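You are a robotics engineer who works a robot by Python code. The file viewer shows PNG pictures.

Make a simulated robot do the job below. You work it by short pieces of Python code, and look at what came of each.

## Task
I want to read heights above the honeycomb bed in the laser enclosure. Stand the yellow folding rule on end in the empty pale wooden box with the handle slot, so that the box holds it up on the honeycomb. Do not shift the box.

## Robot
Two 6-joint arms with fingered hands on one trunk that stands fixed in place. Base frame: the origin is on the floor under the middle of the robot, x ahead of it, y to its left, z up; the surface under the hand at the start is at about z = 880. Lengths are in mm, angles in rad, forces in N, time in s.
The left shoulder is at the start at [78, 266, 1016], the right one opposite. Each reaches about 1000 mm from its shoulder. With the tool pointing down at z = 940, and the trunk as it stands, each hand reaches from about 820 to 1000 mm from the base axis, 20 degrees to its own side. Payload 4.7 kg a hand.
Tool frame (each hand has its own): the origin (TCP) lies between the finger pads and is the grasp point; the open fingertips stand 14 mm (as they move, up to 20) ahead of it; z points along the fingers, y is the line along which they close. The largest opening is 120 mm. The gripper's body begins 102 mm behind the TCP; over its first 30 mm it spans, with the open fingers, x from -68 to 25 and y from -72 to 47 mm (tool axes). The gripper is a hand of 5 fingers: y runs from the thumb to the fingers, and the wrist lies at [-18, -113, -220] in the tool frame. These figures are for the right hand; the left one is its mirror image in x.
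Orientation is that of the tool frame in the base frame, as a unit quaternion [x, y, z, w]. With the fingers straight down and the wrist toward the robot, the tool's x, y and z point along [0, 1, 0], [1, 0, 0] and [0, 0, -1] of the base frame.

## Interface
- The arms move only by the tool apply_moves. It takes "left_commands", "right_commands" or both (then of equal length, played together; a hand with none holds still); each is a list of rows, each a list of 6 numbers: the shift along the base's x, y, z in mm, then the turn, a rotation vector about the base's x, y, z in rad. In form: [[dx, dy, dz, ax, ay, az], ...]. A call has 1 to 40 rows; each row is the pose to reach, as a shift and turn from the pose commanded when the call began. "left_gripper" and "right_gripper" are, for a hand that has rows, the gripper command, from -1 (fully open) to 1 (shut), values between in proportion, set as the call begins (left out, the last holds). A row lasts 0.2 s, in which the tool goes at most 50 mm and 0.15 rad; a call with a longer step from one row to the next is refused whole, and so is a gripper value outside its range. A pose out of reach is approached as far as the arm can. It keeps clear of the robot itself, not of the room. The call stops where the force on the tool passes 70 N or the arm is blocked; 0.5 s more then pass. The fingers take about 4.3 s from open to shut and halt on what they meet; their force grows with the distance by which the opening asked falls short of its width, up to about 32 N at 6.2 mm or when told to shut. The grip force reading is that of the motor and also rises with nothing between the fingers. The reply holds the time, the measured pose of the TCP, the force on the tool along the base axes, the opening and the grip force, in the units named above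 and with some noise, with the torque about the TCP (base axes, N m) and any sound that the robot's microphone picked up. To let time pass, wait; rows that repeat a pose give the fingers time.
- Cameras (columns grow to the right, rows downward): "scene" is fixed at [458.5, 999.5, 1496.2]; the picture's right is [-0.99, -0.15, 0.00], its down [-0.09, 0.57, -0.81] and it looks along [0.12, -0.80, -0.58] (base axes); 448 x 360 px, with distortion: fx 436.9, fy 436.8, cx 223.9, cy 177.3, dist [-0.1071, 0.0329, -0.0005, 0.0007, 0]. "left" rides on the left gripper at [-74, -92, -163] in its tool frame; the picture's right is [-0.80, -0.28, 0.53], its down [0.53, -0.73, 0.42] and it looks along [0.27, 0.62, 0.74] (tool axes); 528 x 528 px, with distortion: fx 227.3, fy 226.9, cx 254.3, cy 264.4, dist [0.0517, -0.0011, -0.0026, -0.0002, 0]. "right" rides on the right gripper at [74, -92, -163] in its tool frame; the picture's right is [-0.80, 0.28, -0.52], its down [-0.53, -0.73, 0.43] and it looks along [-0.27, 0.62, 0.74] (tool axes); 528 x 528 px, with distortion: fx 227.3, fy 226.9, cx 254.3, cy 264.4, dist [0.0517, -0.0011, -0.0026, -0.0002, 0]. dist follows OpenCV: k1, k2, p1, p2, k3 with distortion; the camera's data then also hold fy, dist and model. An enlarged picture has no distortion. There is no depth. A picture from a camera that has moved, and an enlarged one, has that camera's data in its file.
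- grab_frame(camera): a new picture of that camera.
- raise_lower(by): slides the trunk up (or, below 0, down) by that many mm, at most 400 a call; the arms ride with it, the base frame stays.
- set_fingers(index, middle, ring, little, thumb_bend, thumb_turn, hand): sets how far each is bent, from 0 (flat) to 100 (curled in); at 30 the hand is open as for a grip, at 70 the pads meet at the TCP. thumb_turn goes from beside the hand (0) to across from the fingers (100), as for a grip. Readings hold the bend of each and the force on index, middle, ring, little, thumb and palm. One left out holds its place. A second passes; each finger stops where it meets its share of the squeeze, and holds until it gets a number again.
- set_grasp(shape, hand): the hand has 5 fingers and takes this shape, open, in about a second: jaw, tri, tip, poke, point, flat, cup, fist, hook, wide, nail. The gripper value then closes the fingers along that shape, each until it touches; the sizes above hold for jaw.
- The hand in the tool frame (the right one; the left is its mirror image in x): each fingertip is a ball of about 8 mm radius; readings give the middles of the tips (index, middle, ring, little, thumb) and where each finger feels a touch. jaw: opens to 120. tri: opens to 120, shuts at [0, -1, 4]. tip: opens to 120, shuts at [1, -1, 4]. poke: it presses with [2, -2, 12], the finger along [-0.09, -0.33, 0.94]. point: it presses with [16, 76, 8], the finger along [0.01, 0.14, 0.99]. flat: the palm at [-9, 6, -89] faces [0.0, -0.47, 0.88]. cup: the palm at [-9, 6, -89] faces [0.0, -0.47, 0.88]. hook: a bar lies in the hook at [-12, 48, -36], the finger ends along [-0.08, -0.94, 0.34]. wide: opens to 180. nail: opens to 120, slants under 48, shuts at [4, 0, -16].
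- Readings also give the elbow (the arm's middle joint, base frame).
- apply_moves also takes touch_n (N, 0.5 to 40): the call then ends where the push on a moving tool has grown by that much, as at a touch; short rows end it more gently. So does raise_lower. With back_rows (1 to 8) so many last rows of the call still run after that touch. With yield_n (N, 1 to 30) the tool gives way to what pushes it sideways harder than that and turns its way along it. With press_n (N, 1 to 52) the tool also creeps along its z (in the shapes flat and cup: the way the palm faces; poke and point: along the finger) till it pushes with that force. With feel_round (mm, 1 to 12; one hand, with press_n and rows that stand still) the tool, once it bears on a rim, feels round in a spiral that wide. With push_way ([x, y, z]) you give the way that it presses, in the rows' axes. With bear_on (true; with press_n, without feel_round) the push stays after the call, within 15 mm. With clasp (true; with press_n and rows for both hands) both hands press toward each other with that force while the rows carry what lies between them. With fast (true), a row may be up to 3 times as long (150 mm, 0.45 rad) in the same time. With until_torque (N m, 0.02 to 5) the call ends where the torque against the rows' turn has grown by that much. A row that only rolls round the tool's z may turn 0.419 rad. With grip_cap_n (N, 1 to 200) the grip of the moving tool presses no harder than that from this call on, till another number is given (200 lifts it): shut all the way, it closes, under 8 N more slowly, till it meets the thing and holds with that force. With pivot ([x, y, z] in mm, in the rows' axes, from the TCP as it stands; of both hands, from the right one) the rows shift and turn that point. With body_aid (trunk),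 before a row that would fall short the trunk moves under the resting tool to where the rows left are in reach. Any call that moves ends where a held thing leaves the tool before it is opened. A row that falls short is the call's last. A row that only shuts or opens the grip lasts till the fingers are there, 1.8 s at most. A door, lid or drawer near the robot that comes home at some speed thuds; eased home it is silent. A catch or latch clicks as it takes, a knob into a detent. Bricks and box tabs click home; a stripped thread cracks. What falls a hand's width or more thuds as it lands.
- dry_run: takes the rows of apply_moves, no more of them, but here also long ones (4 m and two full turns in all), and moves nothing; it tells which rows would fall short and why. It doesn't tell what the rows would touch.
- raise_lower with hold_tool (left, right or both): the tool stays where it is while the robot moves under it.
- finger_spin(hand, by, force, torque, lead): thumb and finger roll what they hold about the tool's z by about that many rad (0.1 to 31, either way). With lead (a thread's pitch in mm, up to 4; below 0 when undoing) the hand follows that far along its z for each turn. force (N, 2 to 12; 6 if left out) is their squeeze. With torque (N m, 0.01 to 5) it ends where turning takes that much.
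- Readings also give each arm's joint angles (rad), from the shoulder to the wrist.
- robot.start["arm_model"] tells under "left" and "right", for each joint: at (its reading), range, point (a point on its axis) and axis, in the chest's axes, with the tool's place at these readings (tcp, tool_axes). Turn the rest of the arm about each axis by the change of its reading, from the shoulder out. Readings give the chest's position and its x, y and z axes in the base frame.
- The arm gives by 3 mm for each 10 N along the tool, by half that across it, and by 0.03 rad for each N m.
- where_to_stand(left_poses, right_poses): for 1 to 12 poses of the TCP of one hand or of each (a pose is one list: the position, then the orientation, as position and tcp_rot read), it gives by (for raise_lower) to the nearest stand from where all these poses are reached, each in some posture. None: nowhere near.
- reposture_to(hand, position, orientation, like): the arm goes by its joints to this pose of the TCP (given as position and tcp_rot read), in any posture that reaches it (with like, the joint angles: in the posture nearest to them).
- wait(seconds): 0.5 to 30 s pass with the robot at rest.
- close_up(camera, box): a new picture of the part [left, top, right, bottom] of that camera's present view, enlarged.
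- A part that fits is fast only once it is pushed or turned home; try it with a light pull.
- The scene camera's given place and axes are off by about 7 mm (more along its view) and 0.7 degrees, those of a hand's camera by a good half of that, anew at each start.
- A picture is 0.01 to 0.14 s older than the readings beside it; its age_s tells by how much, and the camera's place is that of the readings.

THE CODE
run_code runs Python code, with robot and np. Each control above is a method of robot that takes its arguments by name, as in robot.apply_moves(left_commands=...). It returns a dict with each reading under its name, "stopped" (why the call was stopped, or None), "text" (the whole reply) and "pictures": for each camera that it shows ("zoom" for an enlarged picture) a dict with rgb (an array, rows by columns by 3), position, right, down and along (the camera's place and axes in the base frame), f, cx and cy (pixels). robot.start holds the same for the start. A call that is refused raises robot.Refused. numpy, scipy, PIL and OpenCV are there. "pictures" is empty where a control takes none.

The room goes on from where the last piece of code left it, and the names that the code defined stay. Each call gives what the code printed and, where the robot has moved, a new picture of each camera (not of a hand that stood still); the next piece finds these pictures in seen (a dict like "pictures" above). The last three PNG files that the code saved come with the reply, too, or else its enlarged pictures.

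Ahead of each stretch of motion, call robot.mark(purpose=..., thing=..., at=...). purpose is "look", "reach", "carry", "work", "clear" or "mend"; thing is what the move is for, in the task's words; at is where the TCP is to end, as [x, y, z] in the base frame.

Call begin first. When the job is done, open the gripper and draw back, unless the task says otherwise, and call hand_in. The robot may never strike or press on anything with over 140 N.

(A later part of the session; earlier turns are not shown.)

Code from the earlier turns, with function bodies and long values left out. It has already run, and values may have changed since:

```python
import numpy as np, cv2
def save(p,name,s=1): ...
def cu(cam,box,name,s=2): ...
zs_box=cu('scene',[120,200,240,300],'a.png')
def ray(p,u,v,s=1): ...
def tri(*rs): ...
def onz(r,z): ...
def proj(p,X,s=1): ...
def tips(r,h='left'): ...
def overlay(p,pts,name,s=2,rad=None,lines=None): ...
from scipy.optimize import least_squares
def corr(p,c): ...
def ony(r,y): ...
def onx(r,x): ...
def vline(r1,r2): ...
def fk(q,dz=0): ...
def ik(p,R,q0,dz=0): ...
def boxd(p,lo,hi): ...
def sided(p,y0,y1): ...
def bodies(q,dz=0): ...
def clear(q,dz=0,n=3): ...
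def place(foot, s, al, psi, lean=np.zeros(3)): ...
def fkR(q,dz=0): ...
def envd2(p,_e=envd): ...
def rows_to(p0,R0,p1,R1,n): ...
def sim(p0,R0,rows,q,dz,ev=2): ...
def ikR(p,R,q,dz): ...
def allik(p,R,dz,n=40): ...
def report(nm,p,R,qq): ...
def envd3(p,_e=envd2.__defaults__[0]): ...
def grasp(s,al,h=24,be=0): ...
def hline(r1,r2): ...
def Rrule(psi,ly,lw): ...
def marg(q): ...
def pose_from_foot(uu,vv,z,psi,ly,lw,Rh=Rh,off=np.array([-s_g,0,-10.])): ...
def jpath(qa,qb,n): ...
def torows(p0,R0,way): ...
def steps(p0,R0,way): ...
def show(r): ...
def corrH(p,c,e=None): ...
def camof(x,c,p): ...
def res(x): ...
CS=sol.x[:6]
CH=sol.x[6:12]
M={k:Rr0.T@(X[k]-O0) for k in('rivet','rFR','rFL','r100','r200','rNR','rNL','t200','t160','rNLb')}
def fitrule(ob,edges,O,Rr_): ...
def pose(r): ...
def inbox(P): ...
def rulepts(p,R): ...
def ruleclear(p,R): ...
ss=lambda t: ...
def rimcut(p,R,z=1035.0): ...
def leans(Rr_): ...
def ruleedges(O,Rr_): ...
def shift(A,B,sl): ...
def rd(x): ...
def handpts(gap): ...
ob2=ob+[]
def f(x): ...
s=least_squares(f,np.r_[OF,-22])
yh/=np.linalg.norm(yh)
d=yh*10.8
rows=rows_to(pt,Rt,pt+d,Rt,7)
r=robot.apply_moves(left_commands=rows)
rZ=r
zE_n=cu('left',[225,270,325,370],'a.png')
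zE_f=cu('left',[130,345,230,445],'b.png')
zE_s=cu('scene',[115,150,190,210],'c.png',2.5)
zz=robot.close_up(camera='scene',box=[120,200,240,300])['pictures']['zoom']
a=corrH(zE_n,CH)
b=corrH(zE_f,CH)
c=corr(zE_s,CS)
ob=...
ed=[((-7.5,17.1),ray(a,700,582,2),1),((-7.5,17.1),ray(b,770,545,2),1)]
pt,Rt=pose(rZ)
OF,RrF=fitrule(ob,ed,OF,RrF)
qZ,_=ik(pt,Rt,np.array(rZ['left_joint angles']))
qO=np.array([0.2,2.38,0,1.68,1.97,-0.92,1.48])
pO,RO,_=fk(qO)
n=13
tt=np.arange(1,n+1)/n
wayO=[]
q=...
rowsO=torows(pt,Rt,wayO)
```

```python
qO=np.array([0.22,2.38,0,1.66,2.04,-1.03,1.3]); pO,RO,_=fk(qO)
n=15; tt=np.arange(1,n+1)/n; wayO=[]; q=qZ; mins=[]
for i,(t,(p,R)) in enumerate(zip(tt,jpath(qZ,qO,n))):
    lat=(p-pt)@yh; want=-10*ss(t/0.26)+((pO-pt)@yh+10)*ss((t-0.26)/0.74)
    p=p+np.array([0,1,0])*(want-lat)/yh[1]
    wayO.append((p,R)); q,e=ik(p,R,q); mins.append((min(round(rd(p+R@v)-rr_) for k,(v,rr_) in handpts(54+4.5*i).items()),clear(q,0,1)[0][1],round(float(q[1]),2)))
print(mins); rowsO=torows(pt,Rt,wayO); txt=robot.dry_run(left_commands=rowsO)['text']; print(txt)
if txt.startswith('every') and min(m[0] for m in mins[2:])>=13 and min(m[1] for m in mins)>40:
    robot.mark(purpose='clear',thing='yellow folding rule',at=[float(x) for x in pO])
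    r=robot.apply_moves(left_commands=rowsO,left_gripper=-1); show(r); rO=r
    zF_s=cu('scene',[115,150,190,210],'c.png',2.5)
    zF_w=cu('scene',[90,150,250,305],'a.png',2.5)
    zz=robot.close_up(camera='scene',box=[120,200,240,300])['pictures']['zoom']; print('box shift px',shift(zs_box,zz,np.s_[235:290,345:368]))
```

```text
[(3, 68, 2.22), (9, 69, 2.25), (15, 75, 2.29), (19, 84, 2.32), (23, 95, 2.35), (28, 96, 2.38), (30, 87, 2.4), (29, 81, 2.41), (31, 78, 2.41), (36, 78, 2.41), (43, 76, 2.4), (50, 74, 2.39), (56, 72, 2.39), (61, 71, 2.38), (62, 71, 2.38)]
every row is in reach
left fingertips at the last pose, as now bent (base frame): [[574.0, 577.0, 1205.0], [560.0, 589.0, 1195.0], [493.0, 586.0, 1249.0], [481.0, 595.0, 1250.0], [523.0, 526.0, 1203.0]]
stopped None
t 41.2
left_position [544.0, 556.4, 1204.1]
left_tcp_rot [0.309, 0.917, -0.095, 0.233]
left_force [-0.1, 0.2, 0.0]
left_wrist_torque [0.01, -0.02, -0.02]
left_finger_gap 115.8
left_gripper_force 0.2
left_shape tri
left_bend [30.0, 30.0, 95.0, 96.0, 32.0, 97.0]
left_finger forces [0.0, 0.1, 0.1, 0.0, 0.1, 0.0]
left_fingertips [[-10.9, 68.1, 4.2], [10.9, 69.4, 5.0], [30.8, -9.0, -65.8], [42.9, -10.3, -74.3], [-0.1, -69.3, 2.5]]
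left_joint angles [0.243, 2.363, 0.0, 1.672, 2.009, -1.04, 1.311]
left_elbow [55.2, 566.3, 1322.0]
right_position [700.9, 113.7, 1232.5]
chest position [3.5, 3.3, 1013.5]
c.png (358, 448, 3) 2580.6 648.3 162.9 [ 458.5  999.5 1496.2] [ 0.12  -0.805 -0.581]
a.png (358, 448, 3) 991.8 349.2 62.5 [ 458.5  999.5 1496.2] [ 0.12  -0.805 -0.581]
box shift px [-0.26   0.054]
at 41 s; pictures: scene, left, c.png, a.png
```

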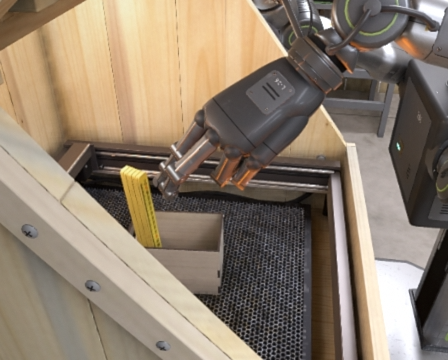

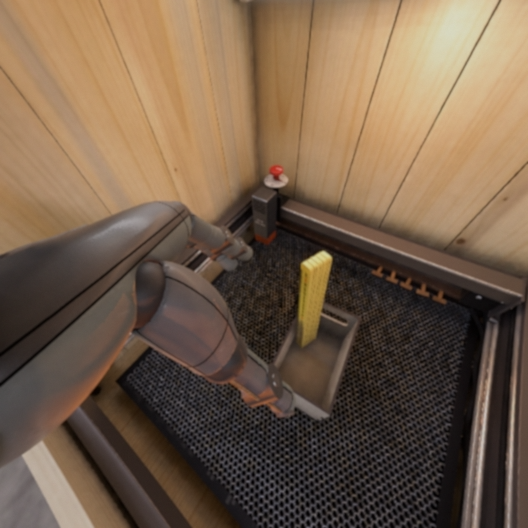

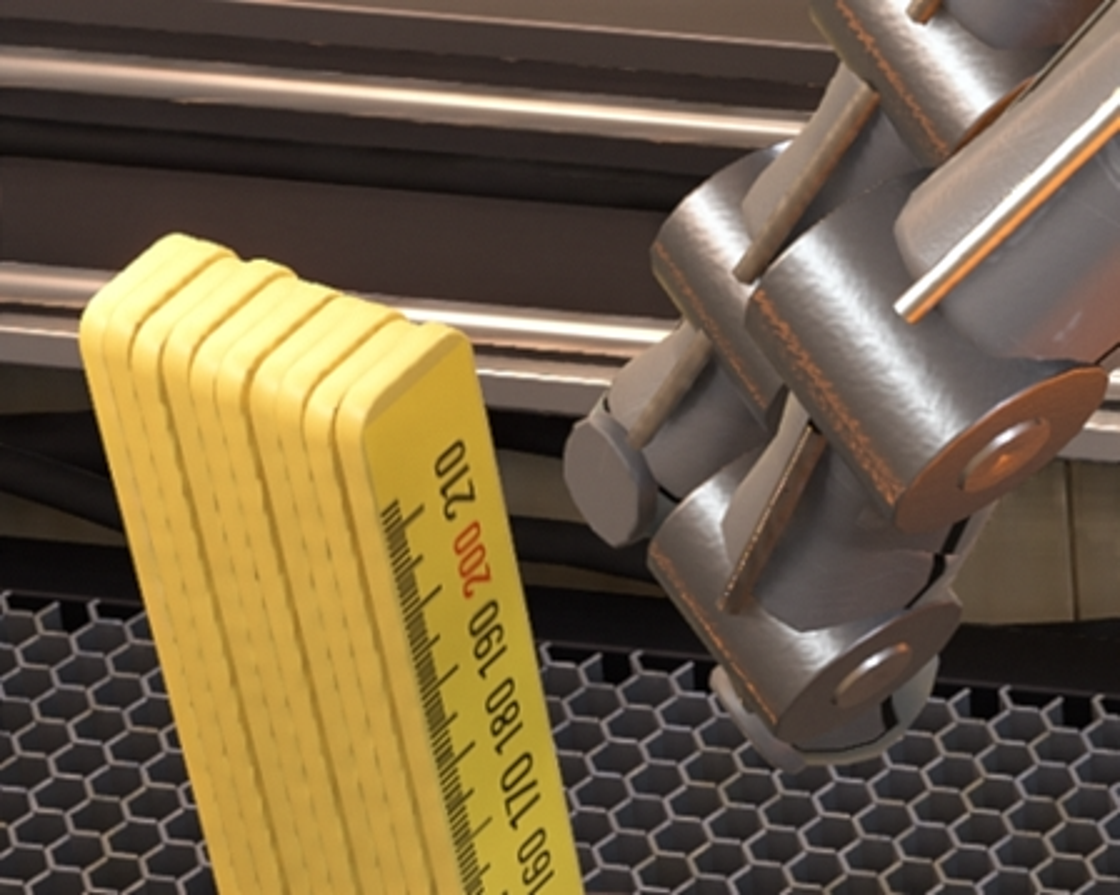

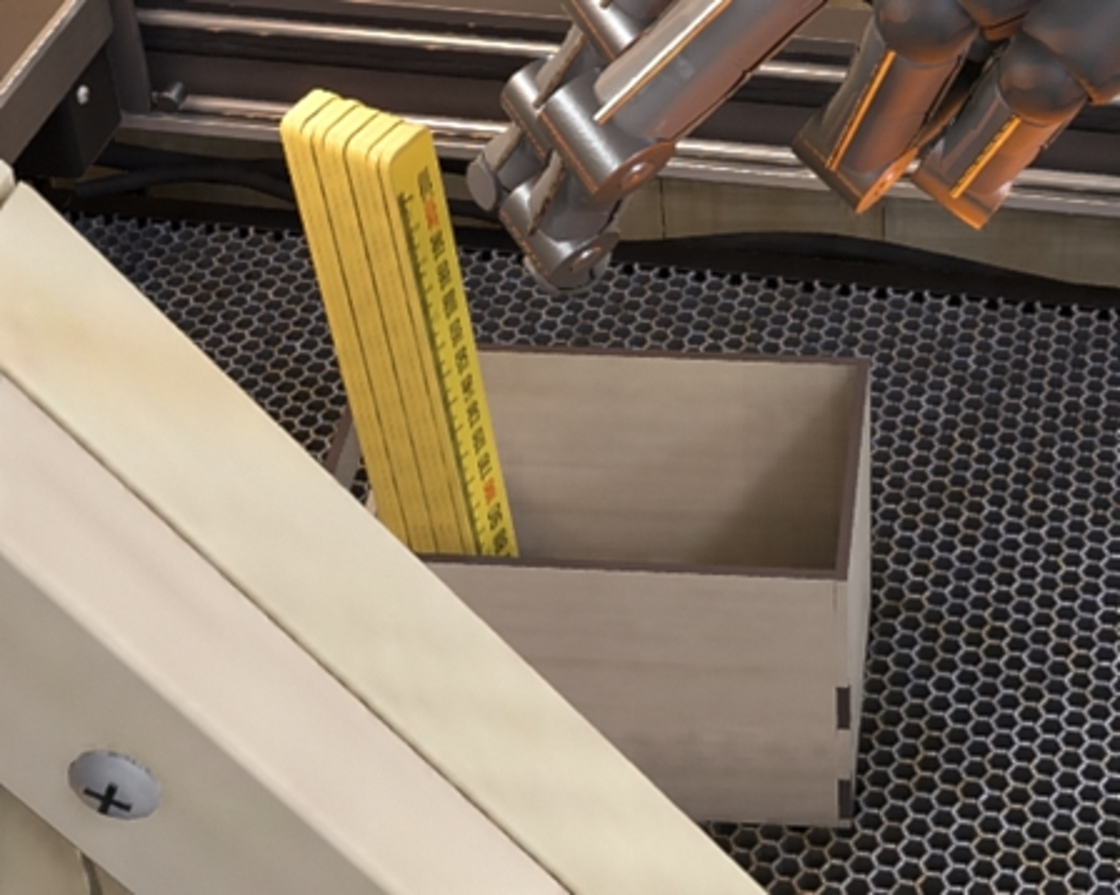

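```python
r=robot.wait(seconds=5)
zG_s=robot.close_up(camera='scene',box=[115,150,190,210])['pictures']['zoom']
print('rule top shift px (0.2 mm each)',shift(zF_s,zG_s,np.s_[85:260,25:205]),shift(zE_s,zF_s,np.s_[85:260,25:195]))
zz=robot.close_up(camera='scene',box=[120,200,240,300])['pictures']['zoom']; print('box shift px',shift(zs_box,zz,np.s_[235:290,345:368]))
print('tips to rule',[round(rd(x)-8,1) for x in tips(r)])
zG=cu('left',[240,240,400,420],'a.png')
```

```text
rule top shift px (0.2 mm each) [-0.002  0.002] [-0.842  0.444]
box shift px [-0.262  0.057]
tips to rule [np.float64(63.7), np.float64(77.1), np.float64(156.9), np.float64(170.4), np.float64(133.1)]
a.png (528, 528, 3) 676.0 72.9 72.6 [ 481.5  496.6 1386.4] [ 0.465  0.395 -0.792]
at 46 s; pictures: scene, a.png
```

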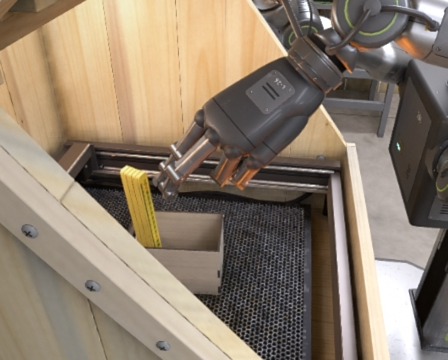

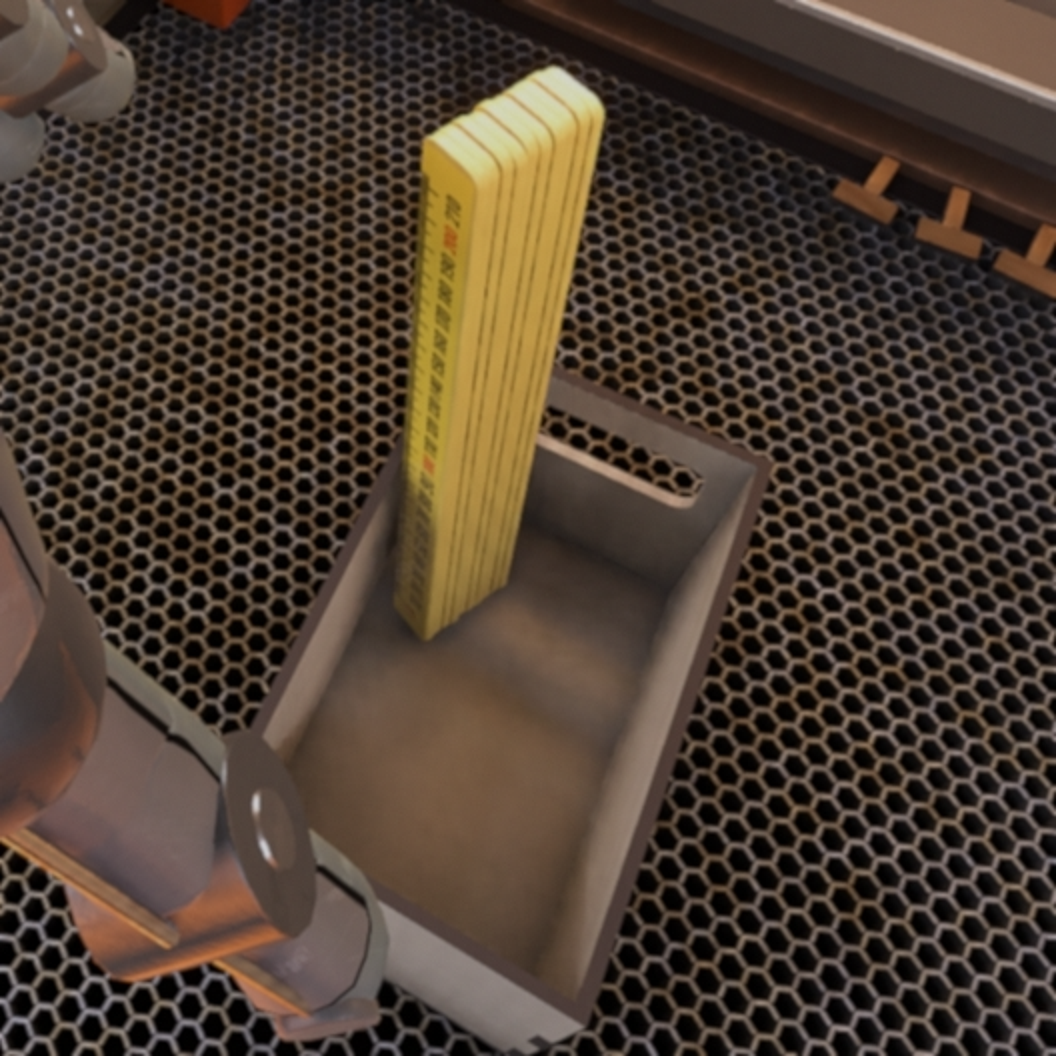

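Request:
hand_in()

```text
Handed in.
```

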